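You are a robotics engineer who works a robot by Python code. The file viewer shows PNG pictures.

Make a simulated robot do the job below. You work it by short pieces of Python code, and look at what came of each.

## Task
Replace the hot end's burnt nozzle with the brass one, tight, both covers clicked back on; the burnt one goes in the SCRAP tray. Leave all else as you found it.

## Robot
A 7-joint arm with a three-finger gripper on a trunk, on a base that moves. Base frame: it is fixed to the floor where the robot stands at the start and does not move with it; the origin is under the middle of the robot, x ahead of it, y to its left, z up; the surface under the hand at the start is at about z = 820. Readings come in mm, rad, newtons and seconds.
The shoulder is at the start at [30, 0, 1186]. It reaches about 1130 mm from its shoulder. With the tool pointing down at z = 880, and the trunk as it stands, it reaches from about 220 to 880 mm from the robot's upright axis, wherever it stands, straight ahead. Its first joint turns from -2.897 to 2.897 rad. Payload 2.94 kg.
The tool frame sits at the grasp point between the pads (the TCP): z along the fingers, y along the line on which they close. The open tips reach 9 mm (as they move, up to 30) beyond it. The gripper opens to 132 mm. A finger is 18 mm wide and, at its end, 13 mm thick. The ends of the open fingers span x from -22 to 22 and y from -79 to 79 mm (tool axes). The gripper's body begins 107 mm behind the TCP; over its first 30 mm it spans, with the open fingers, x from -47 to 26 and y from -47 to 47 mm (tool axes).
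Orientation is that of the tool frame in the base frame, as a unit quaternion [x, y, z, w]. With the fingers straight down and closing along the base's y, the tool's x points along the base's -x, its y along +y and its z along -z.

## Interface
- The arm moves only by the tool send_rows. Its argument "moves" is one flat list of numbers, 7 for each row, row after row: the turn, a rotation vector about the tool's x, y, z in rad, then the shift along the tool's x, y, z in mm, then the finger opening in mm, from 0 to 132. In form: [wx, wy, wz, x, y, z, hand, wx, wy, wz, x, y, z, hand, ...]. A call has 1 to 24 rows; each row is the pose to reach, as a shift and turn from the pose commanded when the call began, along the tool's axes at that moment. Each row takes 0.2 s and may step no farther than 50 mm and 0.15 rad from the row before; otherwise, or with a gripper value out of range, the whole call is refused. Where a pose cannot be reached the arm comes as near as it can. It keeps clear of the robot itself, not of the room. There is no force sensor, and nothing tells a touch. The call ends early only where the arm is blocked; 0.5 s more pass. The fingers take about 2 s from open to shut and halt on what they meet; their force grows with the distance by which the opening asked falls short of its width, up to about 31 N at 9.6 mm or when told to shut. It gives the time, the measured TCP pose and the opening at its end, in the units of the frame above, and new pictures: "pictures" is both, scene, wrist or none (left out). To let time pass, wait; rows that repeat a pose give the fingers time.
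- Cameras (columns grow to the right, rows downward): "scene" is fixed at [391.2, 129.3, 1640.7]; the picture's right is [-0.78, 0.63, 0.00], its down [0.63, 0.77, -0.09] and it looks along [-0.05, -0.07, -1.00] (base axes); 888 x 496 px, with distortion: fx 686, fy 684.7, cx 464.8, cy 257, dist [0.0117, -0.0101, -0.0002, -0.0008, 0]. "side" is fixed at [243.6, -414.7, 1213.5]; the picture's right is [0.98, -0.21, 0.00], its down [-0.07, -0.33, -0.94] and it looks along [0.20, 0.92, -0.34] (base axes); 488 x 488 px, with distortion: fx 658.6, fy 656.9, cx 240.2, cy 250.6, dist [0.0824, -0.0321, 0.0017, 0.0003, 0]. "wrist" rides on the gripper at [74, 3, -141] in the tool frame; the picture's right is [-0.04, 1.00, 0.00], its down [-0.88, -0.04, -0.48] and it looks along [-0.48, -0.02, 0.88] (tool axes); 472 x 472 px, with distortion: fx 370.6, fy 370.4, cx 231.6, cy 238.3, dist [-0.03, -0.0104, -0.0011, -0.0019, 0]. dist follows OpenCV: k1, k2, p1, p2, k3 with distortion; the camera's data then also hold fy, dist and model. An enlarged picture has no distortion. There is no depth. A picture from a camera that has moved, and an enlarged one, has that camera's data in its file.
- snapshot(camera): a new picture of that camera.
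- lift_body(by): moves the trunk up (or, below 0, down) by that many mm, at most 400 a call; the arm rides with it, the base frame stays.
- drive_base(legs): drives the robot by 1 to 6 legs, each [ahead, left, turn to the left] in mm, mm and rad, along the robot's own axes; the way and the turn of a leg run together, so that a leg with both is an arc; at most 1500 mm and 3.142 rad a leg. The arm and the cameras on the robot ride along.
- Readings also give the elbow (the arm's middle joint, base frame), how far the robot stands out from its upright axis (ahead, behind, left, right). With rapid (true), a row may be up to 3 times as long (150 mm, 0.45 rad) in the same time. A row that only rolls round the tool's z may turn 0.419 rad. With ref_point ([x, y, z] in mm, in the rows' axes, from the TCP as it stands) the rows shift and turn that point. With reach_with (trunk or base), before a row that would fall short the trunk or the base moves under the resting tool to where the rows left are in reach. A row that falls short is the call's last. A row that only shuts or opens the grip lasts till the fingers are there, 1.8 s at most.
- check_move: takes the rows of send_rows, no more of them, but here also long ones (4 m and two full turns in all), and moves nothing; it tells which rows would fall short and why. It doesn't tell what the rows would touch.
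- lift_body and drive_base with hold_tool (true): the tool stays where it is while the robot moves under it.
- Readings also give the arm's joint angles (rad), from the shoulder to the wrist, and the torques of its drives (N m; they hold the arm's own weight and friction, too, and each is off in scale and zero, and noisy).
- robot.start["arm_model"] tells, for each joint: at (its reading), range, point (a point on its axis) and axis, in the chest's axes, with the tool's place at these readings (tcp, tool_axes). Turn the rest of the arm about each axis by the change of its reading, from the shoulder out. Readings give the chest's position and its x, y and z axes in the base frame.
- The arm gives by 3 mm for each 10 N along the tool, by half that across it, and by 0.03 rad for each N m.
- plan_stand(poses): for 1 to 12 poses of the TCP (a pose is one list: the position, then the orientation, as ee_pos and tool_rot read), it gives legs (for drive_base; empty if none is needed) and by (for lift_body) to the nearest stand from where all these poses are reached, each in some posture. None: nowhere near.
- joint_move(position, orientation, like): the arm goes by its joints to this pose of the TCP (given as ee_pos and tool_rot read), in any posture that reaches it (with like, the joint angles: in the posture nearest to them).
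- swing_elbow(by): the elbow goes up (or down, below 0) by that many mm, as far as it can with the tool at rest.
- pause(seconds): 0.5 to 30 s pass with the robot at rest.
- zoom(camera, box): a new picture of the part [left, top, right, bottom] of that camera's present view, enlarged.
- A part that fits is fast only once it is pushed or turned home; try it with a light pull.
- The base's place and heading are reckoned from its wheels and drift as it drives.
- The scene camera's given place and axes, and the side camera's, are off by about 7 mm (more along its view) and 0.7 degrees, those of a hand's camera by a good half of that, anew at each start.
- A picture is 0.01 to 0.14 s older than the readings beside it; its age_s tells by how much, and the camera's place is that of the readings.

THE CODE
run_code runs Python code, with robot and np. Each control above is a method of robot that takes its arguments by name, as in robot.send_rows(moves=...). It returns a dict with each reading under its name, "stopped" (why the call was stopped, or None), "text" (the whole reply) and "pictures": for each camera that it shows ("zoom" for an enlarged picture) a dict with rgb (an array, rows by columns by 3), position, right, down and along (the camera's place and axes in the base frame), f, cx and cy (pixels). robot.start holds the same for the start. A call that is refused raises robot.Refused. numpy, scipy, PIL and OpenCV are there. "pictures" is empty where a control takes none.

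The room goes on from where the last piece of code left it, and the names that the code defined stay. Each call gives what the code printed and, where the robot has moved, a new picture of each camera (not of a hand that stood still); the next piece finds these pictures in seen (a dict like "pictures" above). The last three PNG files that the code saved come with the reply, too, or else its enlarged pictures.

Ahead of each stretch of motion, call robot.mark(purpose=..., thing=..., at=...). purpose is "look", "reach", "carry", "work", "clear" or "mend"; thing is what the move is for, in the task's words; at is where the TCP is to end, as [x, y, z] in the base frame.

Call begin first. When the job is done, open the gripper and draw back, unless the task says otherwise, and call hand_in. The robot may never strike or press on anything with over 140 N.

Request:
begin()

```text
The code runs in /workdir/runs/start0.
time: 0.0
ee_pos: [400.1, 295.8, 1091.8]
tool_rot: [0.0, 1.0, -0.002, -0.001]
opening: 131.9
joint angles: [-0.672, 0.037, 0.349, 1.899, 0.0, 0.853, 0.672]
joint torques: [-0.65, -20.29, -26.97, -9.88, -0.04, -0.19, 0.12]
elbow: [130.3, 81.5, 1601.5]
trunk travel left (down, up): [-250.0, 290.0]
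robot x, y, heading: [0.2, -0.5, 0.004]
stands out: [467.0, 270.0, 385.0, 270.0]
chest position: [3.0, 1.9, 1184.8]
chest axes: [[1.0, 0.0, -0.003], [0.0, 1.0, -0.0029], [0.003, 0.0029, 1.0]]
at 0 s; pictures: scene, wrist, side
```

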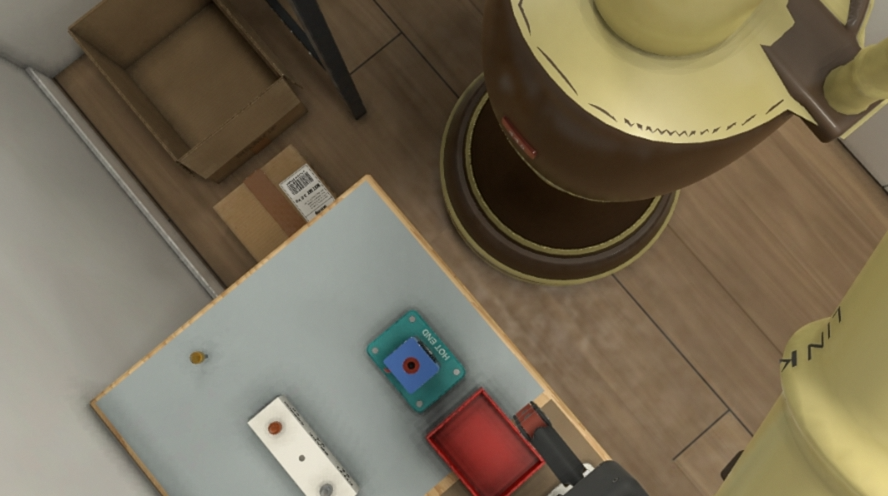

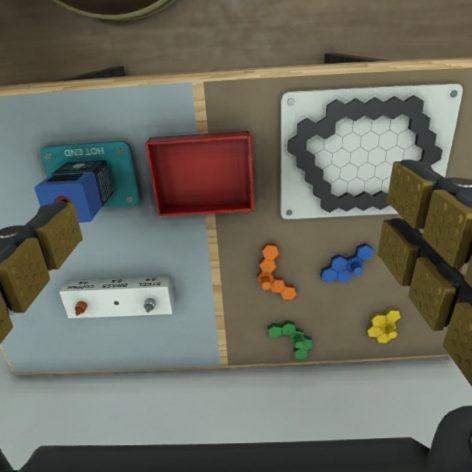

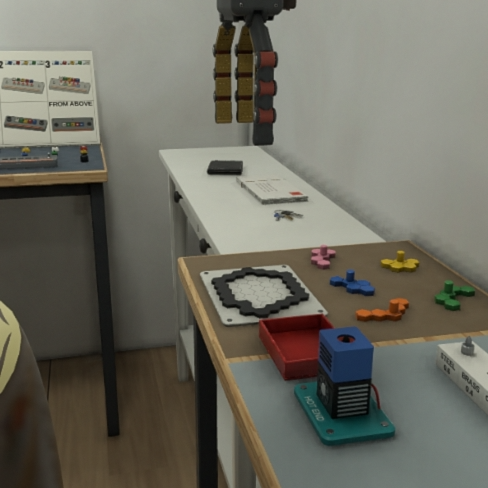

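```python
import numpy as np, cv2
from PIL import Image
print(robot.start.keys())
print(robot.start['text'] if 'text' in robot.start else '')
print(robot.start['arm_model'])
for k,v in robot.start['pictures'].items():
    print(k,{a:b for a,b in v.items() if a!='rgb'})
def zoom(cam,box,name):
    r=robot.zoom(camera=cam,box=box)
    p=r['pictures']['zoom']
    Image.fromarray(p['rgb']).save(name)
    print(name,p['rgb'].shape,{a:b for a,b in p.items() if a!='rgb'})
    return p
z1=zoom('scene',[350,295,480,425],'z1.png')
z2=zoom('side',[280,310,420,450],'z2.png')
z3=zoom('scene',[160,320,240,400],'z3.png')
```

```text
dict_keys(['stopped', 'text', 'time', 'ee_pos', 'tool_rot', 'opening', 'joint angles', 'joint torques', 'elbow', 'trunk travel left (down, up)', 'robot x, y, heading', 'stands out', 'chest position', 'chest axes', 'pictures', 'arm_model'])
time: 0.0
ee_pos: [400.1, 295.8, 1091.8]
tool_rot: [0.0, 1.0, -0.002, -0.001]
opening: 131.9
joint angles: [-0.672, 0.037, 0.349, 1.899, 0.0, 0.853, 0.672]
joint torques: [-0.65, -20.29, -26.97, -9.88, -0.04, -0.19, 0.12]
elbow: [130.3, 81.5, 1601.5]
trunk travel left (down, up): [-250.0, 290.0]
robot x, y, heading: [0.2, -0.5, 0.004]
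stands out: [467.0, 270.0, 385.0, 270.0]
chest position: [3.0, 1.9, 1184.8]
chest axes: [[1.0, 0.0, -0.003], [0.0, 1.0, -0.0029], [0.003, 0.0029, 1.0]]
{'at': [-0.67248, 0.03595, 0.34959, 1.89962, 0.00035, 0.85364, 0.67213], 'range': [[-2.86234, 2.86234], [-1.46608, 2.05949], [-0.45379, 1.65806], [0.03491, 2.56563], [-2.86234, 2.86234], [-2.00713, 2.00713], [-3.00197, 3.00197]], 'point': [[27.0, -2.9, -176.8], [26.5, -3.4, 1.1], [32.1, 0.9, 224.6], [127.5, 76.7, 416.7], [227.0, 156.0, 362.1], [393.4, 288.6, 179.0], [393.8, 289.0, 109.0]], 'axis': [[0.003, 0.0029, -1.0], [-0.6229, 0.7823, 0.0004], [-0.6229, 0.7823, 0.0004], [-0.6229, 0.7823, 0.0004], [0.5929, 0.4724, -0.6521], [-0.6227, 0.7825, 0.0007], [0.0049, 0.0047, -1.0]], 'slides': [False, False, False, False, False, False, False], 'tcp': [394.7, 289.9, -89.0], 'tool_axes': [[-1.0, -0.0001, -0.0049], [-0.0001, 1.0, 0.0047], [0.0049, 0.0047, -1.0]]}
scene {'position': array([ 391.2,  129.3, 1640.7]), 'right': array([-0.775 ,  0.6319,  0.    ]), 'down': array([ 0.6296,  0.7722, -0.0858]), 'along': array([-0.0542, -0.0665, -0.9963]), 'f': 686.0, 'cx': 464.8, 'cy': 257.0, 'fy': 684.7, 'dist': array([ 0.0117, -0.0101, -0.0002, -0.0008,  0.    ]), 'model': 'radial', 'age_s': 0.037}
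wrist {'position': array([ 328.7,  300.5, 1232.2]), 'right': array([ 0.044 ,  0.9991, -0.0012]), 'down': array([ 0.8794, -0.0382,  0.4745]), 'along': array([ 0.474 , -0.0219, -0.8802]), 'f': 370.6, 'cx': 231.6, 'cy': 238.3, 'fy': 370.4, 'dist': array([-0.03  , -0.0104, -0.0011, -0.0019,  0.    ]), 'model': 'radial', 'age_s': 0.033}
side {'position': array([ 243.6, -414.7, 1213.5]), 'right': array([ 0.9781, -0.2081,  0.    ]), 'down': array([-0.0708, -0.3329, -0.9403]), 'along': array([ 0.1957,  0.9197, -0.3404]), 'f': 658.6, 'cx': 240.2, 'cy': 250.6, 'fy': 656.9, 'dist': array([ 0.0824, -0.0321,  0.0017,  0.0003,  0.    ]), 'model': 'radial', 'age_s': 0.051}
z1.png (498, 888, 3) {'position': array([ 391.2,  129.3, 1640.7]), 'right': array([-0.775 ,  0.6319,  0.    ]), 'down': array([ 0.6296,  0.7722, -0.0858]), 'along': array([-0.0542, -0.0665, -0.9963]), 'f': 2626.1, 'cx': 634.3, 'cy': -145.7, 'age_s': 0.037}
z2.png (488, 488, 3) {'position': array([ 243.6, -414.7, 1213.5]), 'right': array([ 0.9781, -0.2081,  0.    ]), 'down': array([-0.0708, -0.3329, -0.9403]), 'along': array([ 0.1957,  0.9197, -0.3404]), 'f': 2310.9, 'cx': -138.5, 'cy': -207.3, 'age_s': 0.051}
z3.png (498, 888, 3) {'position': array([ 391.2,  129.3, 1640.7]), 'right': array([-0.775 ,  0.6319,  0.    ]), 'down': array([ 0.6296,  0.7722, -0.0858]), 'along': array([-0.0542, -0.0665, -0.9963]), 'f': 4273.9, 'cx': 2089.2, 'cy': -392.6, 'age_s': 0.037}
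at 0 s; pictures: z1.png, z2.png, z3.png
```

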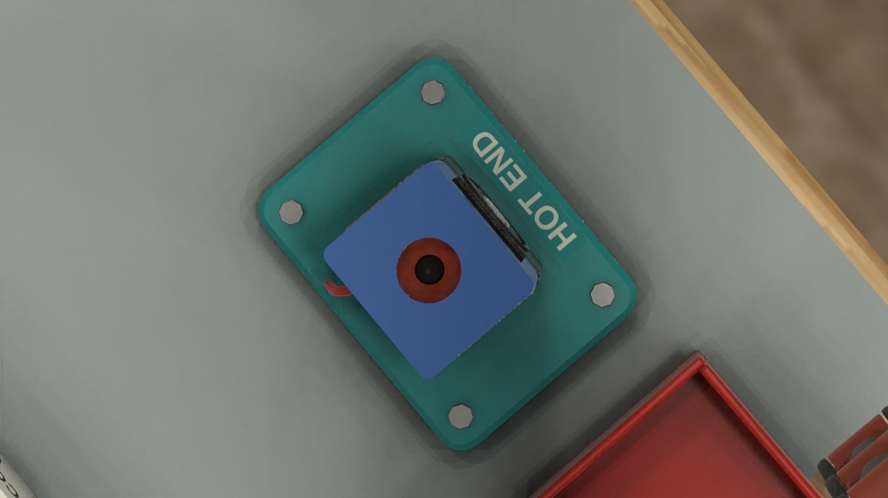

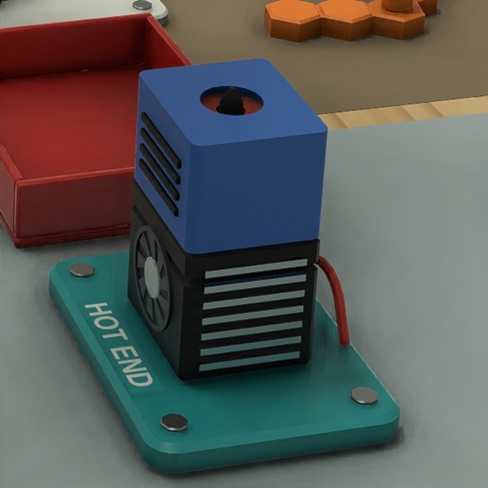

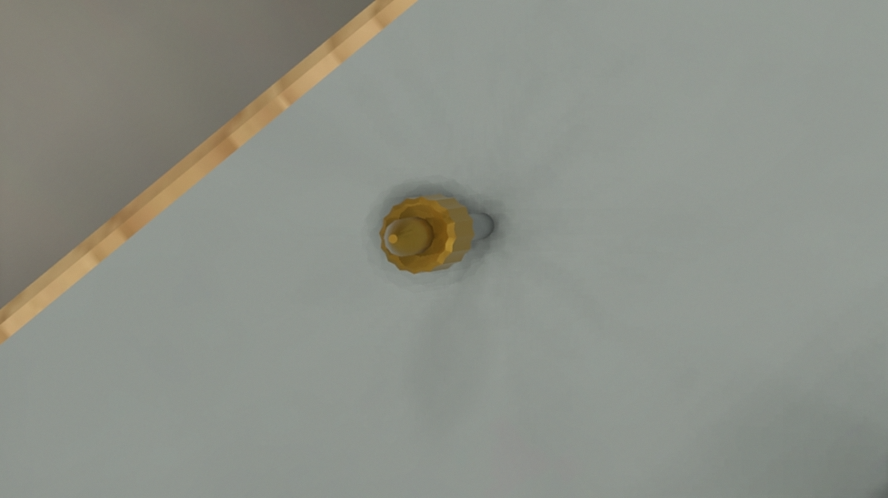

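```python
z4=zoom('scene',[230,380,380,496],'z1.png')
z5=zoom('wrist',[50,255,190,335],'z2.png')
z6=zoom('side',[408,320,488,420],'z3.png')
```

```text
z1.png (498, 888, 3) {'position': array([ 391.2,  129.3, 1640.7]), 'right': array([-0.775 ,  0.6319,  0.    ]), 'down': array([ 0.6296,  0.7722, -0.0858]), 'along': array([-0.0542, -0.0665, -0.9963]), 'f': 2944.2, 'cx': 1127.9, 'cy': -528.0, 'age_s': 0.037}
z2.png (472, 472, 3) {'position': array([ 328.7,  300.5, 1232.2]), 'right': array([ 0.044 ,  0.9991, -0.0012]), 'down': array([ 0.8794, -0.0382,  0.4745]), 'along': array([ 0.474 , -0.0219, -0.8802]), 'f': 1236.9, 'cx': 610.8, 'cy': 44.9, 'age_s': 0.033}
z3.png (488, 488, 3) {'position': array([ 243.6, -414.7, 1213.5]), 'right': array([ 0.9781, -0.2081,  0.    ]), 'down': array([-0.0708, -0.3329, -0.9403]), 'along': array([ 0.1957,  0.9197, -0.3404]), 'f': 3236.3, 'cx': -737.2, 'cy': -337.0, 'age_s': 0.051}
at 0 s; pictures: z1.png, z2.png, z3.png
```

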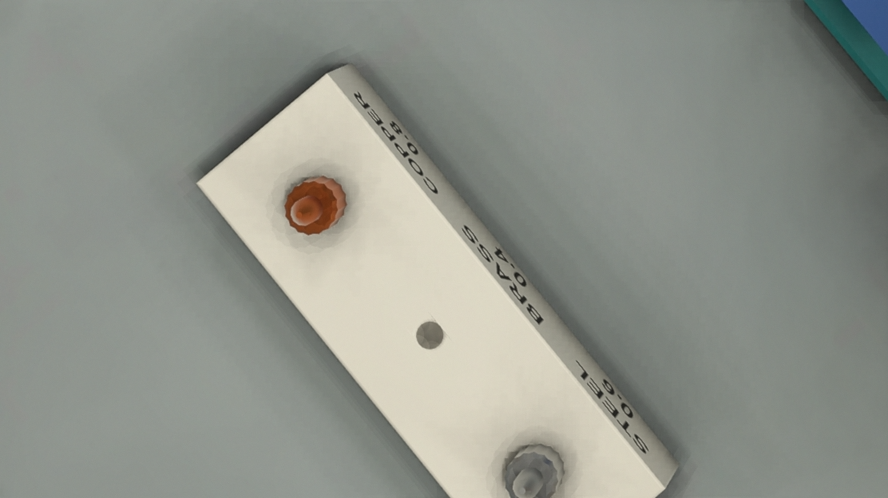

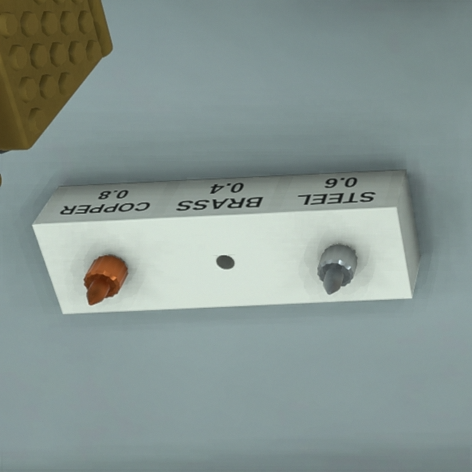

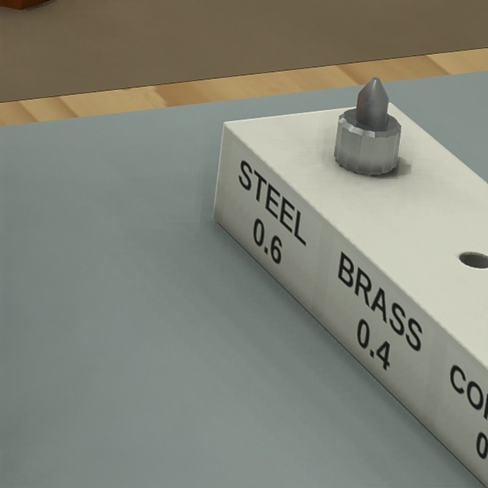

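```python
z7=zoom('wrist',[25,125,145,245],'z1.png')
z8=zoom('wrist',[135,110,275,250],'z2.png')
z9=zoom('side',[245,295,345,395],'z3.png')
```

```text
z1.png (472, 472, 3) {'position': array([ 328.7,  300.5, 1232.2]), 'right': array([ 0.044 ,  0.9991, -0.0012]), 'down': array([ 0.8794, -0.0382,  0.4745]), 'along': array([ 0.474 , -0.0219, -0.8802]), 'f': 1433.0, 'cx': 806.8, 'cy': 443.9, 'age_s': 0.033}
z2.png (472, 472, 3) {'position': array([ 328.7,  300.5, 1232.2]), 'right': array([ 0.044 ,  0.9991, -0.0012]), 'down': array([ 0.8794, -0.0382,  0.4745]), 'along': array([ 0.474 , -0.0219, -0.8802]), 'f': 1244.4, 'cx': 325.3, 'cy': 432.5, 'age_s': 0.033}
z3.png (488, 488, 3) {'position': array([ 243.6, -414.7, 1213.5]), 'right': array([ 0.9781, -0.2081,  0.    ]), 'down': array([-0.0708, -0.3329, -0.9403]), 'along': array([ 0.1957,  0.9197, -0.3404]), 'f': 3223.0, 'cx': -23.4, 'cy': -217.2, 'age_s': 0.051}
at 0 s; pictures: z1.png, z2.png, z3.png
```

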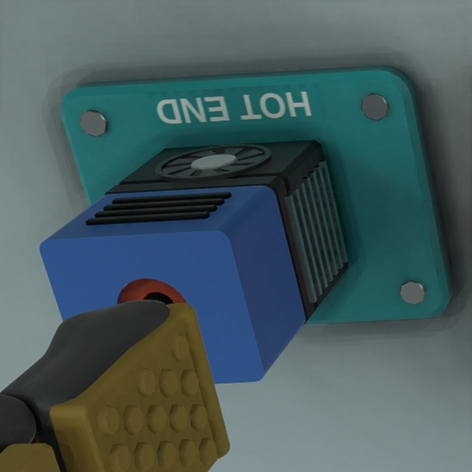

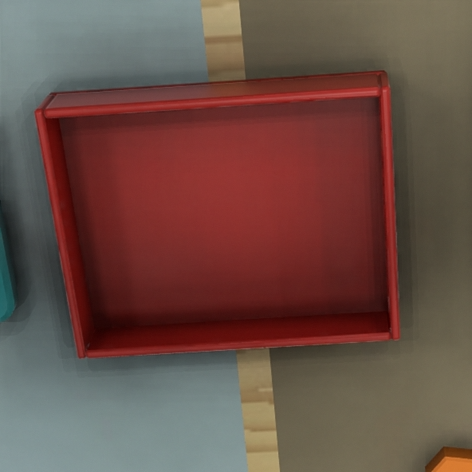

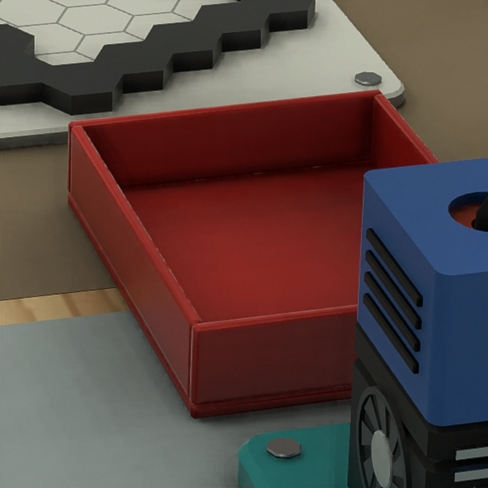

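```python
from scipy.spatial.transform import Rotation as R
def ray(p,u,v):
    if 'dist' in p and p.get('dist') is not None:
        K=np.array([[p['f'],0,p['cx']],[0,p.get('fy',p['f']),p['cy']],[0,0,1]])
        x,y=cv2.undistortPoints(np.array([[[u,v]]],float),K,np.array(p['dist'],float))[0,0]
    else:
        x=(u-p['cx'])/p['f']; y=(v-p['cy'])/p['f']
    d=x*np.array(p['right'])+y*np.array(p['down'])+np.array(p['along'])
    return np.array(p['position'],float),d/np.linalg.norm(d)
def onz(p,u,v,z):
    o,d=ray(p,u,v); return o+d*(z-o[2])/d[2]
def tri(*obs):
    A=np.zeros((3,3));b=np.zeros(3);rs=[]
    for p,u,v in obs:
        o,d=ray(p,u,v);M=np.eye(3)-np.outer(d,d);A+=M;b+=M@o;rs.append((o,M))
    X=np.linalg.solve(A,b)
    return X.round(1),[round(float(np.linalg.norm(M@(X-o))),1) for o,M in rs]
def proj(p,X):
    d=np.array(X,float)-p['position']
    x,y,z=d@p['right'],d@p['down'],d@p['along']
    if 'dist' in p:
        K=np.array([[p['f'],0,p['cx']],[0,p.get('fy',p['f']),p['cy']],[0,0,1]])
        return cv2.projectPoints(np.array([[x,y,z]]),np.zeros(3),np.zeros(3),K,np.array(p['dist'],float))[0][0,0]
    return np.array([p['f']*x/z+p['cx'],p['f']*y/z+p['cy']])
print('nozzle tip',tri((z1,429,270),(z2,232,87)))
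# screws
print('screw -x,-y',tri((z1,432,92),(z2,174,422),(z7,93,123)))
print('screw -x,+y',tri((z1,602,294),(z2,81,270),(z7,375,106)))
print('screw +x,+y',tri((z1,460,416),(z7,413,292)))
print('screw +x,-y',tri((z1,291,212),(z2,364,396)))
print('blue -x-y',tri((z1,437,159),(z2,190,146),(z7,40,243)))
print('blue -x+y',tri((z1,537,280),(z2,139,71),(z7,222,230)))
print('blue +x+y',tri((z1,429,379),(z2,267,58),(z7,262,381)))
print('blue +x-y',tri((z1,323,255),(z2,328,129)))
print('steel tip',tri((z5,331,293),(z6,375,78)))
print('rack hole',tri((z4,429,335),(z5,226,262),(z6,474,260)))
for z in (820,830,840,850,860): print(z,onz(z3,393,238,z),onz(z3,480,226,z))
zt=zoom('scene',[415,376,555,496],'z1.png')
zs=zoom('side',[0,40,120,200],'z2.png')
zb=zoom('scene',[178,345,218,370],'z3.png')
```

```text
nozzle tip (array([467.2, 133.9, 914.3]), [0.3, 0.3])
screw -x,-y (array([437.7,  93.2, 833.9]), [3.7, 2.2, 5.7])
screw -x,+y (array([436.1, 173.7, 833.7]), [3.7, 2.0, 5.4])
screw +x,+y (array([494.9, 173.1, 820.7]), [3.6, 3.6])
screw +x,-y (array([496.6,  94.5, 834.6]), [0.9, 0.9])
blue -x-y (array([445. , 111.5, 908.8]), [2.3, 2.1, 4.2])
blue -x+y (array([444.3, 155.3, 909.3]), [2.3, 2.9, 5.1])
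blue +x+y (array([484.3, 156.5, 908.9]), [2.4, 2.6, 4.8])
blue +x-y (array([487.5, 112.4, 910.1]), [0.5, 0.5])
steel tip (array([628. , 181.6, 870.4]), [3.1, 3.1])
rack hole (array([631.2, 136.7, 848.3]), [3.7, 5.0, 1.9])
820 [672.86254014 -36.1066613  820.        ] [658.65610484 -27.44473033 820.        ]
830 [669.43056085 -34.09122738 830.        ] [655.397227   -25.53483962 830.        ]
840 [665.99858156 -32.07579347 840.        ] [652.13834915 -23.62494892 840.        ]
850 [662.56660228 -30.06035956 850.        ] [648.87947131 -21.71505821 850.        ]
860 [659.13462299 -28.04492564 860.        ] [645.62059346 -19.8051675  860.        ]
z1.png (498, 888, 3) {'position': array([ 391.2,  129.3, 1640.7]), 'right': array([-0.775 ,  0.6319,  0.    ]), 'down': array([ 0.6296,  0.7722, -0.0858]), 'along': array([-0.0542, -0.0665, -0.9963]), 'f': 2848.3, 'cx': 359.9, 'cy': -495.0, 'age_s': 0.037}
z2.png (488, 488, 3) {'position': array([ 243.6, -414.7, 1213.5]), 'right': array([ 0.9781, -0.2081,  0.    ]), 'down': array([-0.0708, -0.3329, -0.9403]), 'along': array([ 0.1957,  0.9197, -0.3404]), 'f': 2021.3, 'cx': 765.0, 'cy': 642.4, 'age_s': 0.051}
z3.png (498, 888, 3) {'position': array([ 391.2,  129.3, 1640.7]), 'right': array([-0.775 ,  0.6319,  0.    ]), 'down': array([ 0.6296,  0.7722, -0.0858]), 'along': array([-0.0542, -0.0665, -0.9963]), 'f': 10531.3, 'cx': 4528.7, 'cy': -1293.8, 'age_s': 0.037}
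at 0 s; pictures: z1.png, z2.png, z3.png
```

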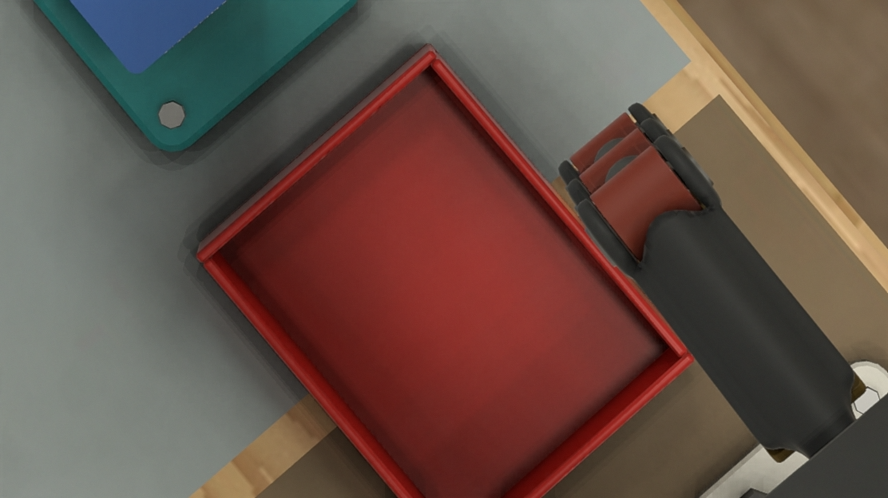

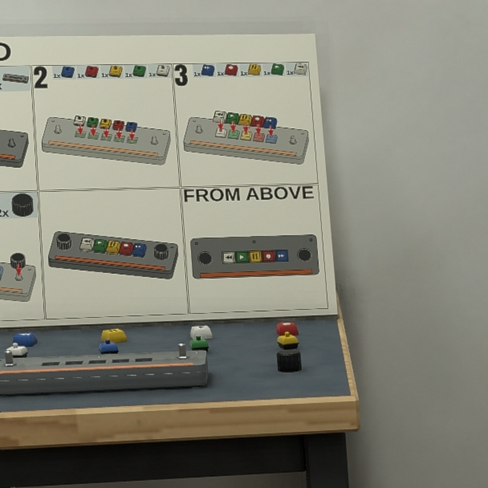

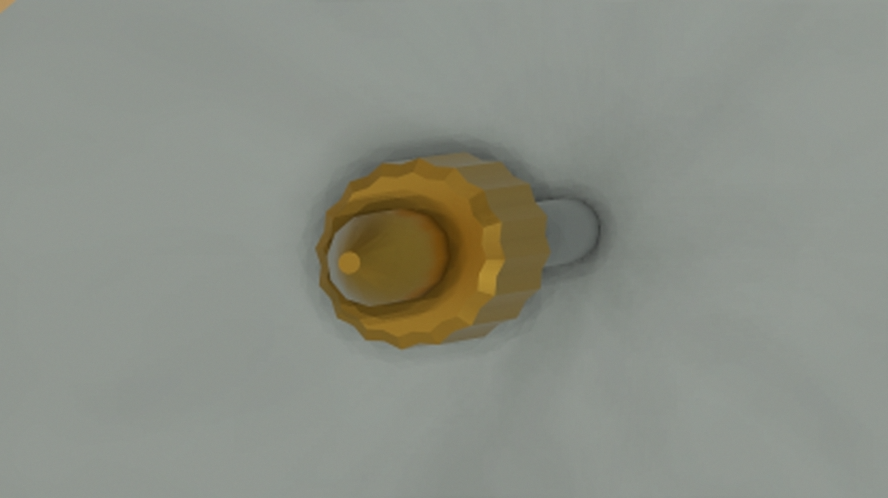

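```python
zg=zoom('side',[170,0,330,160],'z1.png')
zh=zoom('side',[305,320,390,405],'z2.png')
for z in (905,909,913):
    c=[onz(z1,*q,z)[:2].round(1) for q in [(437,157),(539,279),(429,381),(321,256)]]
    print(z,c,onz(z1,429,270,z).round(1))
def zat(p,u,v,xy):
    o,d=ray(p,u,v); t=((np.array(xy)-o[:2])@d[:2])/(d[:2]@d[:2]); return (o+t*d).round(1)
for v in (146,253,378): print(zat(z2,188,v,(445,111.5)))
print('tray',[onz(zt,*q,848).round(1) for q in [(431,47),(692,358),(199,257)]], [onz(z8,*q,848).round(1) for q in [(37,110),(388,85),(399,338),(80,357)]])
print(tri((zt,431,52),(z9,195,324),(z8,41,113)), tri((zt,686,358),(z9,74,123),(z8,385,90)))
print(proj(zg,robot.start['ee_pos']))
```

```text
z1.png (488, 488, 3) {'position': array([ 243.6, -414.7, 1213.5]), 'right': array([ 0.9781, -0.2081,  0.    ]), 'down': array([-0.0708, -0.3329, -0.9403]), 'along': array([ 0.1957,  0.9197, -0.3404]), 'f': 2014.0, 'cx': 214.0, 'cy': 762.2, 'age_s': 0.051}
z2.png (488, 488, 3) {'position': array([ 243.6, -414.7, 1213.5]), 'right': array([ 0.9781, -0.2081,  0.    ]), 'down': array([-0.0708, -0.3329, -0.9403]), 'along': array([ 0.1957,  0.9197, -0.3404]), 'f': 3794.0, 'cx': -370.7, 'cy': -398.4, 'age_s': 0.051}
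905 [array([447.2, 111. ]), array([446.4, 155.1]), array([487.5, 157.6]), array([489.3, 112. ])] [468.5 133.9 905. ]
909 [array([446.9, 111.1]), array([446.1, 155. ]), array([487. , 157.4]), array([488.7, 112.1])] [468.  133.9 909. ]
913 [array([446.6, 111.2]), array([445.8, 154.8]), array([486.5, 157.3]), array([488.2, 112.2])] [467.6 133.9 913. ]
[446.  111.1 910.2]
[447.4 110.5 877.1]
[449.2 109.8 837. ]
tray [array([427.4, 204.6, 848. ]), array([425.3, 314.2, 848. ]), array([512.4, 208.4, 848. ])] [array([419.1, 207.2, 848. ]), array([416.2, 315.3, 848. ]), array([500.5, 317.3, 848. ]), array([502.9, 209. , 848. ])]
(array([425.1, 207. , 847.5]), [3.4, 2.0, 4.9]) (array([423. , 314. , 847.5]), [3.7, 1.8, 5.1])
[228.48413232 392.51500821]
at 0 s; pictures: z1.png, z2.png
```

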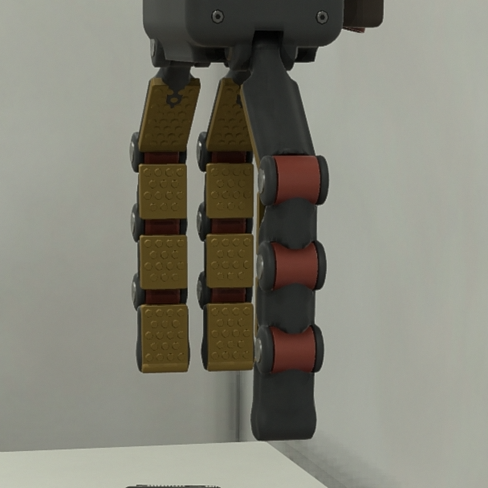

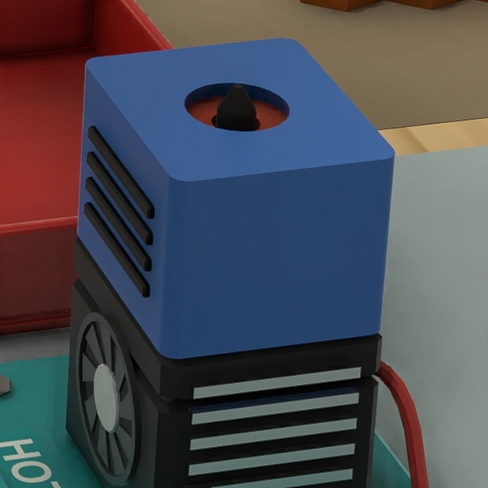

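```python
from scipy.spatial.transform import Slerp
from scipy.interpolate import PchipInterpolator
R0=R.from_quat([0,1,0,0])
def Ry(deg): return R.from_euler('z',deg,degrees=True)*R0
class S: pass
st=S(); st.p=np.array(robot.start['ee_pos'],float); st.R=R0; st.g=132.; st.yaw=0.; st.last=robot.start
LOG=[]
def yaw_of(q):
    m=(R.from_quat(q)*R0.inv()); return np.degrees(m.as_euler('ZYX'))
def show(r):
    print('t',r['time'],'pos',r['ee_pos'],'ypr',yaw_of(r['tool_rot']).round(2),'open',r['opening'],'stop',r['stopped'])
    print('   cmd',st.p.round(1),round(st.yaw,1),'q',r['joint angles'],'tau',r['joint torques'])
def send(poses,pictures=None,quiet=False):
    # poses: list of (pos, yaw_deg, grip)
    rows=[]
    for p,y,g in poses:
        Rt=Ry(y)
        w=np.array([0,0,-np.radians(y-st.yaw)])
        rows+=list(w)+list(st.R.inv().apply(np.array(p,float)-st.p))+[float(g)]
    kw={} if pictures is None else {'pictures':pictures}
    r=robot.send_rows(moves=[float(x) for x in rows],**kw)
    p,y,g=poses[-1]
    st.p=np.array(p,float); st.yaw=y; st.R=Ry(y); st.g=g; st.last=r
    LOG.append((st.p.copy(),y,g,{k:v for k,v in r.items() if k!='pictures'}))
    if r['stopped']: print('STOPPED',r['text'])
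    if not quiet: show(r)
    return r
def ease(s): return s*s*(3-2*s)
def line(p,yaw=None,g=None,n=None,v=35,frm=None):
    p0,y0,g0=frm if frm is not None else (st.p,st.yaw,st.g)
    p=np.array(p,float); p0=np.array(p0,float); yaw=y0 if yaw is None else yaw; g=g0 if g is None else g
    if n is None: n=int(max(2,np.ceil(1.5*np.linalg.norm(p-p0)/v),np.ceil(1.5*abs(np.radians(yaw-y0))/0.14)))
    out=[]
    for i in range(1,n+1):
        s=ease(i/n); out.append((p0+(p-p0)*s,y0+(yaw-y0)*s,g0+(g-g0)*i/n))
    return out
def path(wps,n=None,v=40):
    # smooth path through waypoints (pos,yaw,grip)
    P=np.array([list(st.p)+[st.yaw,st.g]]+[list(p)+[y,g] for p,y,g in wps],float)
    d=np.maximum(np.linalg.norm(np.diff(P[:,:3],axis=0),axis=1),np.abs(np.radians(np.diff(P[:,3])))/0.14*v)
    d=np.maximum(d,1e-3); s=np.r_[0,np.cumsum(d)]
    f=PchipInterpolator(s,P)
    if n is None: n=int(max(3,np.ceil(1.5*s[-1]/v)))
    return [(f(s[-1]*ease(i/n))[:3],float(f(s[-1]*ease(i/n))[3]),float(f(s[-1]*ease(i/n))[4])) for i in range(1,n+1)]
robot.mark(purpose='reach',thing='outer (blue) cover of the hot end',at=[466,134,965])
r=send(line([466,134,965],yaw=2,g=70,n=10))
```

```text
t 3.1 pos [466.9, 132.2, 965.4] ypr [ 2.18 -0.11 -0.12] open 69.5 stop None
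   cmd [466. 134. 965.] 2.0 q [-0.295, 0.134, 0.499, 1.946, -0.003, 0.559, 0.26] tau [-0.7, -22.46, -26.55, -7.38, -0.14, 0.02, 0.16]
at 3 s; pictures: scene, wrist, side
```

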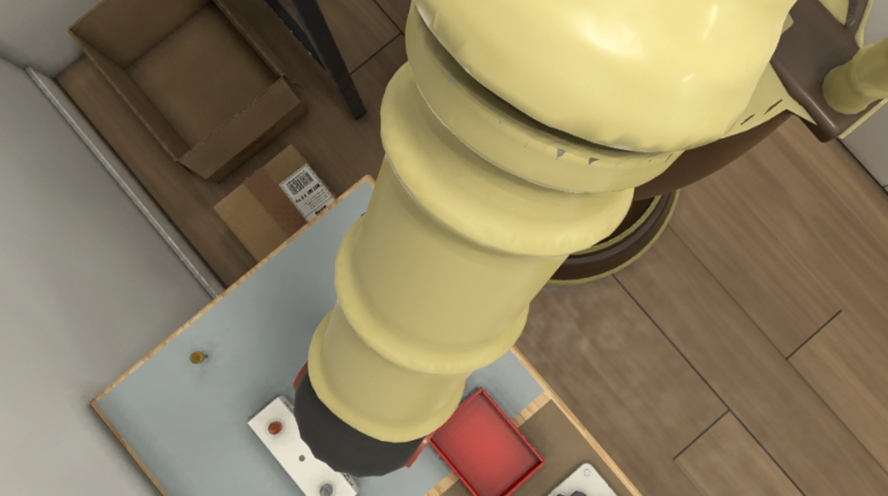

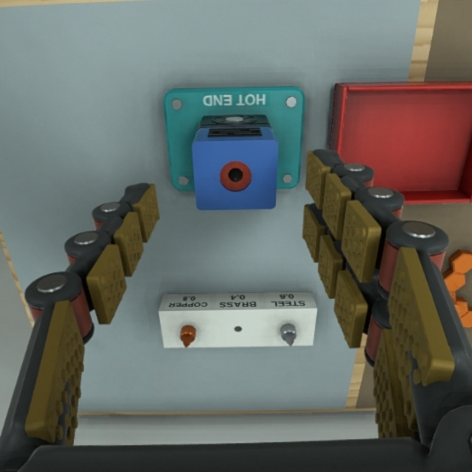

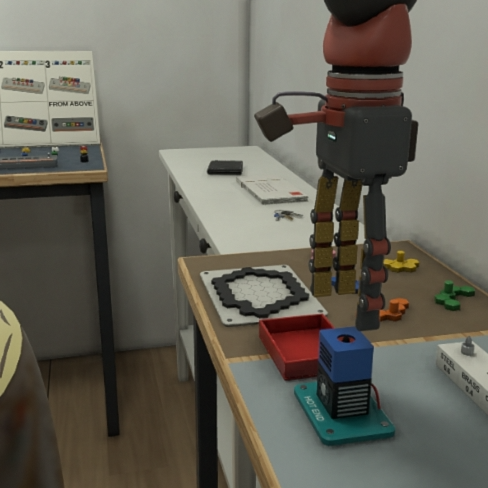

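```python
rA=st.last
wA=zoom('wrist',[155,75,315,235],'z1.png')
sA=zoom('side',[290,265,410,385],'z2.png')
wA2=zoom('wrist',[100,120,380,300],'z3.png')
```

```text
z1.png (472, 472, 3) {'position': array([ 393.3,  133.2, 1107.1]), 'right': array([ 0.0074,  1.    , -0.0022]), 'down': array([ 0.8802, -0.0054,  0.4746]), 'along': array([ 0.4746, -0.0054, -0.8802]), 'f': 1084.0, 'cx': 225.1, 'cy': 481.4, 'age_s': 0.03}
z2.png (488, 488, 3) {'position': array([ 243.6, -414.7, 1213.5]), 'right': array([ 0.9781, -0.2081,  0.    ]), 'down': array([-0.0708, -0.3329, -0.9403]), 'along': array([ 0.1957,  0.9197, -0.3404]), 'f': 2682.6, 'cx': -200.8, 'cy': -58.2, 'age_s': 0.048}
z3.png (472, 472, 3) {'position': array([ 393.3,  133.2, 1107.1]), 'right': array([ 0.0074,  1.    , -0.0022]), 'down': array([ 0.8802, -0.0054,  0.4746]), 'along': array([ 0.4746, -0.0054, -0.8802]), 'f': 619.7, 'cx': 220.9, 'cy': 283.7, 'age_s': 0.03}
at 3 s; pictures: z1.png, z2.png, z3.png
```

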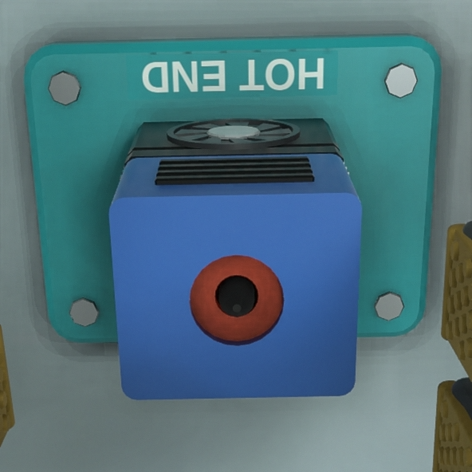

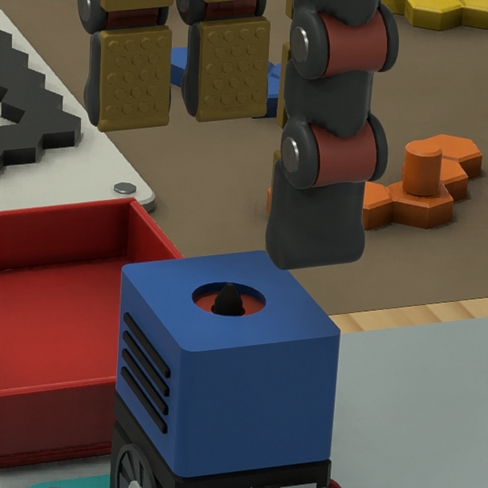

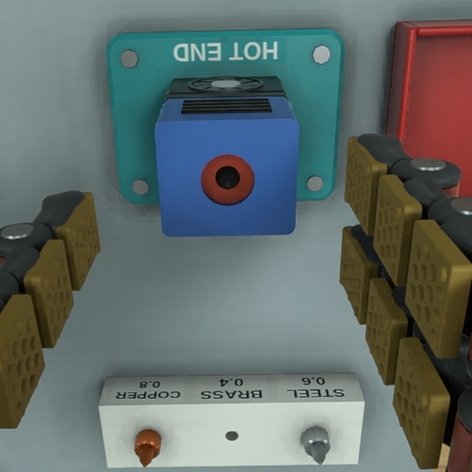

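```python
def toolT(r): return np.array(r['ee_pos'],float),R.from_quat(r['tool_rot'])
def to_tool(r,X):
    p,Q=toolT(r); return Q.inv().apply(np.array(X,float)-p)
def on_tool_plane(r,pic,u,v,axis,val):
    o,d=ray(pic,u,v); p,Q=toolT(r); o=Q.inv().apply(o-p); d=Q.inv().apply(d)
    return (o+d*(val-o[axis])/d[axis]).round(1)
for q in [(105,131),(171,124),(201,122),(268,116)]: print('side',on_tool_plane(rA,sA,*q,1,34.75))
for q in [(349,137),(345,200),(343,228),(341,285)]: print('wr',on_tool_plane(rA,wA2,*q,1,34.75))
for q in [(93,193),(100,250)]: print('wl',on_tool_plane(rA,wA2,*q,1,-34.75))
for q in [(105,372),(140,373),(188,372),(208,370),(253,369)]: print('side0',on_tool_plane(robot.start,zg,*q,1,66))
print('screw -x,-y',tri((wA,64,88),(z7,93,123)),tri((wA,64,88),(z2,174,422)))
print('screw -x,+y',tri((wA,401,80),(z7,375,106)),tri((wA,401,80),(z2,81,270)))
print('screw +x,+y',tri((wA,389,306),(z7,413,292)))
print('screw +x,-y',tri((wA,84,311),(z2,364,396)))
print('tip',tri((wA,236,308),(sA,229,283)))
print('hole',tri((wA,237,300),(sA,229,297)))
for z in (905,910): print([onz(wA,*q,z).round(1) for q in [(109,197),(362,193),(355,396),(121,400),(237,300)]])
print('rack hole',tri((wA2,231.5,436),(z5,226,262)))
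wF=zoom('wrist',[295,140,375,220],'z1.png')
wF2=zoom('wrist',[100,170,180,250],'z2.png')
```

```text
side [20.9 34.8 22.5]
side [ 3.4 34.8 22.6]
side [-4.6 34.8 22.9]
side [-22.7  34.8  23.2]
wr [29.3 34.8 17.9]
wr [11.6 34.8 18.8]
wr [ 3.  34.8 19.6]
wr [-14.6  34.8  18.1]
wl [ 15.7 -34.8  21.9]
wl [ -0.9 -34.8  20. ]
side0 [34.4 66.   1.5]
side0 [20.7 66.   2.3]
side0 [ 1.7 66.   2.5]
side0 [-6.3 66.   2. ]
side0 [-24.4  66.    2.2]
screw -x,-y (array([432.9,  93.3, 832.1]), [0.7, 0.7]) (array([436.1,  93.1, 835.3]), [3.1, 3.1])
screw -x,+y (array([431.5, 174.2, 832.9]), [0.8, 0.8]) (array([434.6, 173.4, 835.4]), [2.8, 2.8])
screw +x,+y (array([487.8, 175. , 833.2]), [0.8, 0.8])
screw +x,-y (array([492.3,  94. , 834.4]), [3.1, 3.1])
tip (array([463.8, 133.7, 914. ]), [2.9, 2.9])
hole (array([463.8, 133.9, 910.1]), [3.2, 3.2])
[array([442.2, 110.8, 905. ]), array([441.8, 157.8, 905. ]), array([482.7, 158.5, 905. ]), array([483.3, 110.9, 905. ]), array([462.2, 134.6, 905. ])]
[array([441. , 111.4, 910. ]), array([440.6, 157.1, 910. ]), array([480.5, 157.9, 910. ]), array([481.1, 111.5, 910. ]), array([460.5, 134.5, 910. ])]
rack hole (array([625.3, 136.9, 849.4]), [1.0, 1.0])
z1.png (472, 472, 3) {'position': array([ 393.3,  133.2, 1107.1]), 'right': array([ 0.0074,  1.    , -0.0022]), 'down': array([ 0.8802, -0.0054,  0.4746]), 'along': array([ 0.4746, -0.0054, -0.8802]), 'f': 2153.2, 'cx': -369.2, 'cy': 576.8, 'age_s': 0.03}
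z2.png (472, 472, 3) {'position': array([ 393.3,  133.2, 1107.1]), 'right': array([ 0.0074,  1.    , -0.0022]), 'down': array([ 0.8802, -0.0054,  0.4746]), 'along': array([ 0.4746, -0.0054, -0.8802]), 'f': 2178.5, 'cx': 775.4, 'cy': 402.5, 'age_s': 0.03}
at 3 s; pictures: z1.png, z2.png
```

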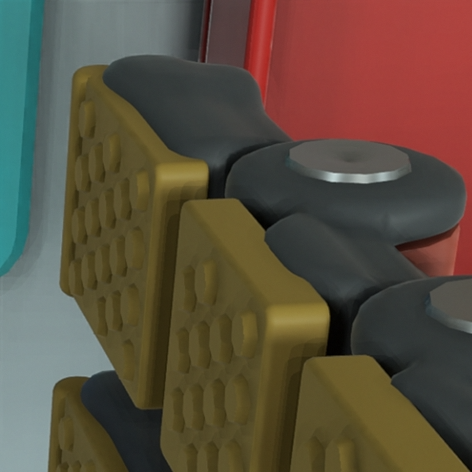

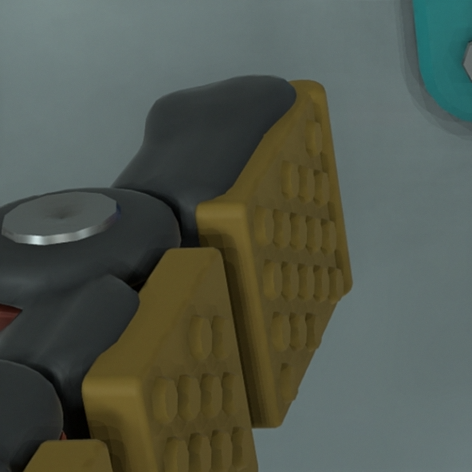

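```python
from scipy.optimize import least_squares
# observations: (cam, pic, reading, name or tool-point function, u, v, sigma_px)
OBS=[];TOBS=[];PT={}
def ob(cam,pic,r,name,u,v,s=None):
    OBS.append((cam,pic,r,name,u,v,s if s else max(1.0,pic['f']/1500)))
def tob(cam,pic,r,key,x,sgn,u,v,s=None):
    TOBS.append((cam,pic,r,key,x,sgn,u,v,s if s else max(1.5,pic['f']/700)))
r0=robot.start
for nm,lst in {
 's1':[('scene',z1,r0,432,92),('side',z2,r0,174,422),('wrist',z7,r0,93,123),('wrist',wA,rA,64,88)],
 's2':[('scene',z1,r0,602,294),('side',z2,r0,81,270),('wrist',z7,r0,375,106),('wrist',wA,rA,401,80)],
 's3':[('scene',z1,r0,460,416),('wrist',z7,r0,413,292),('wrist',wA,rA,389,306)],
 's4':[('scene',z1,r0,291,212),('side',z2,r0,364,396),('wrist',wA,rA,84,311)],
 'tip':[('scene',z1,r0,429,270),('side',zh,r0,237,86),('wrist',wA,rA,236,308)],
 'hole':[('scene',z1,r0,429,270),('side',zh,r0,237,106),('wrist',wA,rA,237,300)],
 'rack':[('scene',z4,r0,429,335),('side',z6,r0,474,260),('wrist',z5,r0,226,262),('wrist',wA2,rA,231.5,436)],
 'steel':[('side',z6,r0,375,79),('wrist',z5,r0,331,293),('wrist',wA2,rA,318,463)],
 'tr1':[('scene',zt,r0,431,52),('side',z9,r0,195,324),('wrist',z8,r0,41,113),('wrist',wA2,rA,401,26)],
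 'tr2':[('scene',zt,r0,686,358),('side',z9,r0,74,125),('wrist',z8,r0,385,90)],
 }.items():
    for c,p,r,u,v in lst: ob(c,p,r,nm,u,v,s=(4 if nm.startswith('tr') else None))
for x,q in zip((22,4,-4,-22),[(105,131),(171,124),(201,122),(268,116)]): tob('side',sA,rA,'70',x,1,*q)
for x,q in zip((22,4,-4,-22),[(140,373),(188,372),(208,370),(253,369)]): tob('side',zg,r0,'132',x,1,*q)
for x,q in zip((22,4,-4),[(73,68),(59,290),(53,379)]): tob('wrist',wF,rA,'70',x,1,*q)
for x,q in zip((9,-9),[(326,83),(354,290)]): tob('wrist',wF2,rA,'70',x,-1,*q)
CAM={c:np.zeros(6) for c in ('scene','side','wrist')}
FG={'70':[35.,25.],'132':[66.,9.]}
def corr(pic,cam,e=None):
    e=CAM[cam] if e is None else e
    B=np.array([pic['right'],pic['down'],pic['along']],float).T
    B=R.from_matrix(B).as_matrix()
    B2=B@R.from_rotvec(e[3:]).as_matrix()
    q=dict(pic); q['position']=np.array(pic['position'],float)+B@e[:3]
    q['right'],q['down'],q['along']=B2.T
    return q
def BA(verbose=True):
    names=sorted({o[3] for o in OBS}); keys=sorted({o[3] for o in TOBS})
    for n in names:
        if n not in PT: PT[n]=tri(*[(o[1],o[4],o[5]) for o in OBS if o[3]==n])[0]
    cams=list(CAM)
    x0=np.r_[np.concatenate([CAM[c] for c in cams]),np.concatenate([PT[n] for n in names]),np.concatenate([FG[k] for k in keys])]
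    def unpack(x):
        C={c:x[6*i:6*i+6] for i,c in enumerate(cams)};k=18
        P={n:x[k+3*i:k+3*i+3] for i,n in enumerate(names)};k+=3*len(names)
        F={n:x[k+2*i:k+2*i+2] for i,n in enumerate(keys)}
        return C,P,F
    def res(x):
        C,P,F=unpack(x);out=[]
        for c,p,r,n,u,v,s in OBS: out+=list((proj(corr(p,c,C[c]),P[n])-[u,v])/s)
        for c,p,r,k,xx,sg,u,v,s in TOBS:
            pp,Q=toolT(r);X=pp+Q.apply([xx,sg*F[k][0],F[k][1]])
            out+=list((proj(corr(p,c,C[c]),X)-[u,v])/s)
        for c in cams:
            f=0.55 if c=='wrist' else 1
            out+=list(C[c][:3]/(np.array([4,4,7])*f))+list(C[c][3:]/(np.radians(0.45)*f))
        if '132' in F: out.append((F['132'][0]-66)/1.5)
        return np.array(out)
    s=least_squares(res,x0,x_scale=np.r_[np.tile([1,1,1,.002,.002,.002],3),np.ones(len(x0)-18)],loss='soft_l1')
    C,P,F=unpack(s.x);CAM.update(C);PT.update(P);FG.update(F)
    if verbose:
        print('cost',s.cost,len(s.fun))
        for c in cams: print(c,C[c][:3].round(1),np.degrees(C[c][3:]).round(2))
        for n in names: print(n,P[n].round(1))
        print({k:v.round(1) for k,v in F.items()})
        rr=res(s.x)
        for i,o in enumerate(OBS+TOBS):
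            if np.abs(rr[2*i:2*i+2]).max()>1.8: print('  res',o[0],o[3],rr[2*i:2*i+2].round(1))
BA()
wc=corr(wA,'wrist')
print([onz(wc,*q,PT['hole'][2]).round(1) for q in [(109,197),(362,193),(355,396),(121,400),(237,300)]])
for a,b in (('s1','s2'),('s4','s3'),('s1','s4'),('s2','s3')):
    d=PT[b]-PT[a];print(np.linalg.norm(d).round(1),np.degrees(np.arctan2(d[1],d[0])).round(2))
```

```text
cost 11.371617919823867 113
scene [-1.2  1.4  0.8] [ 0.14  0.2  -0.07]
side [-2.8  0.1  0.1] [-0.19  0.15 -0.37]
wrist [0.1 3.7 3.5] [-0.26  0.06 -0.33]
hole [466.6 134.6 908.2]
rack [632.5 137.7 848.8]
s1 [439.7  93.5 833. ]
s2 [437.9 174.  832.7]
s3 [494.2 175.1 833. ]
s4 [495.8  94.7 832.7]
steel [631.8 183.  869.9]
tip [466.6 134.4 912.3]
tr1 [426.6 206.5 846.4]
tr2 [424.6 314.2 845.1]
{'132': array([65.7,  5. ]), '70': array([35.4, 24.9])}
  res wrist steel [ 2.3 -0. ]
  res wrist tr1 [2.8 0.7]
[array([447.1, 111.3, 908.2]), array([446.4, 157.2, 908.2]), array([486.6, 158.2, 908.2]), array([487.4, 111.5, 908.2]), array([466.6, 134.6, 908.2])]
80.5 91.23
80.4 91.14
56.2 1.21
56.3 1.15
at 3 s; pictures: none, as the robot has not moved
```

```python
AX=np.array([466.6,134.5])
def off(): return np.array(st.last['ee_pos'])-st.p
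o=off(); print(o)
robot.mark(purpose='reach',thing='outer (blue) cover of the hot end',at=[466.6,134.5,912])
tgt=np.r_[AX,912]-o
r=send(path([(np.r_[tgt[:2],945],1.1,66),(tgt,1.1,62)],n=6))
```

```text
[ 0.9 -1.8  0.4]
t 4.6 pos [466.2, 135.6, 913.5] ypr [ 1.15 -0.    0.11] open 62.5 stop None
   cmd [465.7 136.3 911.6] 1.1 q [-0.297, 0.213, 0.555, 1.92, 0.007, 0.449, 0.272] tau [-0.52, -24.41, -26.21, -5.76, -0.09, 0.0, 0.12]
at 5 s; pictures: scene, wrist, side
```

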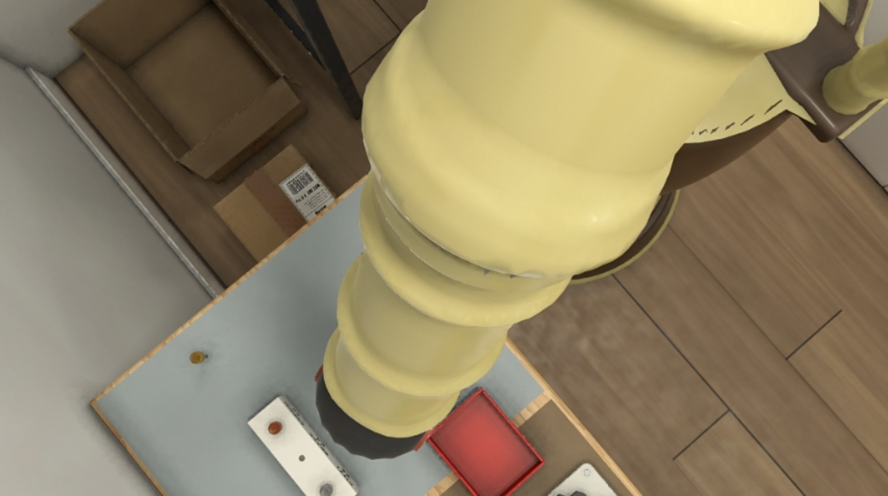

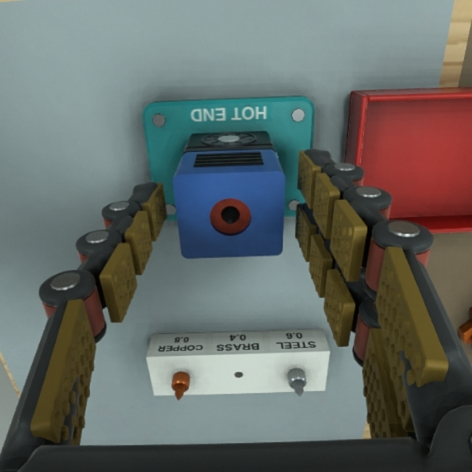

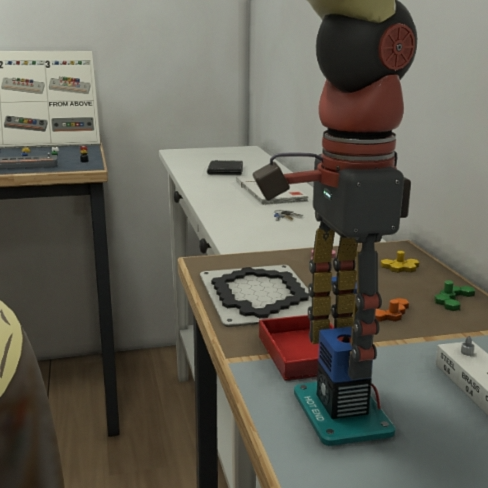

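```python
rB=st.last
wB=zoom('wrist',[135,85,325,275],'z1.png')
sB=zoom('side',[300,305,400,405],'z2.png')
wc=corr(wB,'wrist')
for n in ('s1','s2','hole','tip'): print(n,proj(wc,PT[n]))
```

```text
z1.png (472, 472, 3) {'position': array([ 393.6,  137.2, 1054.2]), 'right': array([0.0239, 0.9997, 0.001 ]), 'down': array([ 0.879 , -0.0214,  0.4763]), 'along': array([ 0.4762, -0.0105, -0.8793]), 'f': 913.9, 'cx': 239.2, 'cy': 380.9, 'age_s': 0.049}
z2.png (488, 488, 3) {'position': array([ 243.6, -414.7, 1213.5]), 'right': array([ 0.9781, -0.2081,  0.    ]), 'down': array([-0.0708, -0.3329, -0.9403]), 'along': array([ 0.1957,  0.9197, -0.3404]), 'f': 3223.0, 'cx': -290.4, 'cy': -265.0, 'age_s': 0.034}
s1 [55.91354509 85.59286488]
s2 [401.85673865  71.14766758]
hole [232.17768865 325.26387965]
tip [230.89442755 335.63320284]
at 5 s; pictures: z1.png, z2.png
```

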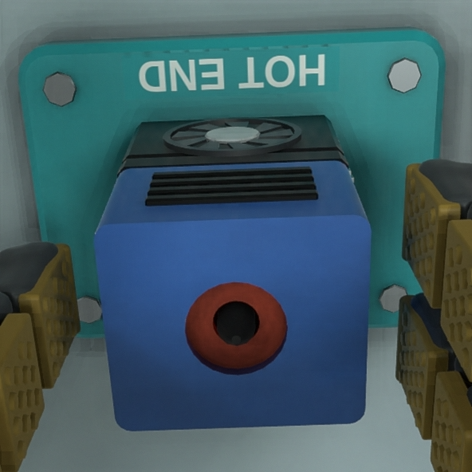

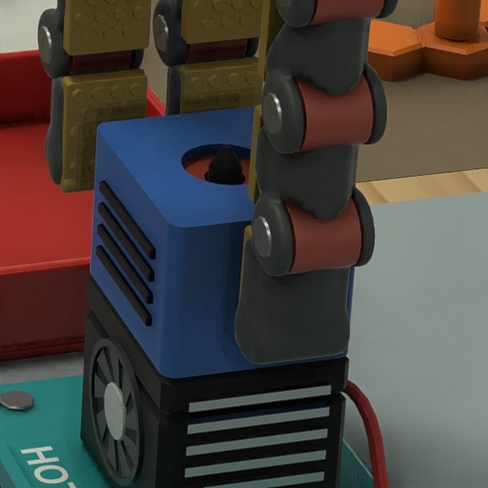

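```python
for n,q in dict(s1=(59,89),s2=(404,75),hole=(236,328),tip=(235,340)).items(): ob('wrist',wB,rB,n,*q,s=2)
robot.mark(purpose='work',thing='outer (blue) cover: grip and pull off',at=[466.5,135,965])
r=send([(st.p,st.yaw,30)])
rC=r
wC=zoom('wrist',[135,85,325,275],'z1.png')
sC=zoom('side',[300,305,400,405],'z2.png')
```

```text
t 5.8 pos [466.5, 134.7, 913.0] ypr [1.15 0.11 0.12] open 45.5 stop None
   cmd [465.7 136.3 911.6] 1.1 q [-0.298, 0.213, 0.553, 1.918, 0.003, 0.452, 0.274] tau [-0.88, -24.15, -26.42, -7.02, -0.13, -0.1, 0.17]
z1.png (472, 472, 3) {'position': array([ 393.1,  137.8, 1054. ]), 'right': array([2.170e-02, 9.997e-01, 9.000e-04]), 'down': array([ 0.8799, -0.0195,  0.4748]), 'along': array([ 0.4747, -0.0096, -0.8801]), 'f': 913.9, 'cx': 239.2, 'cy': 380.9, 'age_s': 0.051}
z2.png (488, 488, 3) {'position': array([ 243.6, -414.7, 1213.5]), 'right': array([ 0.9781, -0.2081,  0.    ]), 'down': array([-0.0708, -0.3329, -0.9403]), 'along': array([ 0.1957,  0.9197, -0.3404]), 'f': 3223.0, 'cx': -290.4, 'cy': -265.0, 'age_s': 0.035}
at 6 s; pictures: scene, wrist, side, z1.png, z2.png
```

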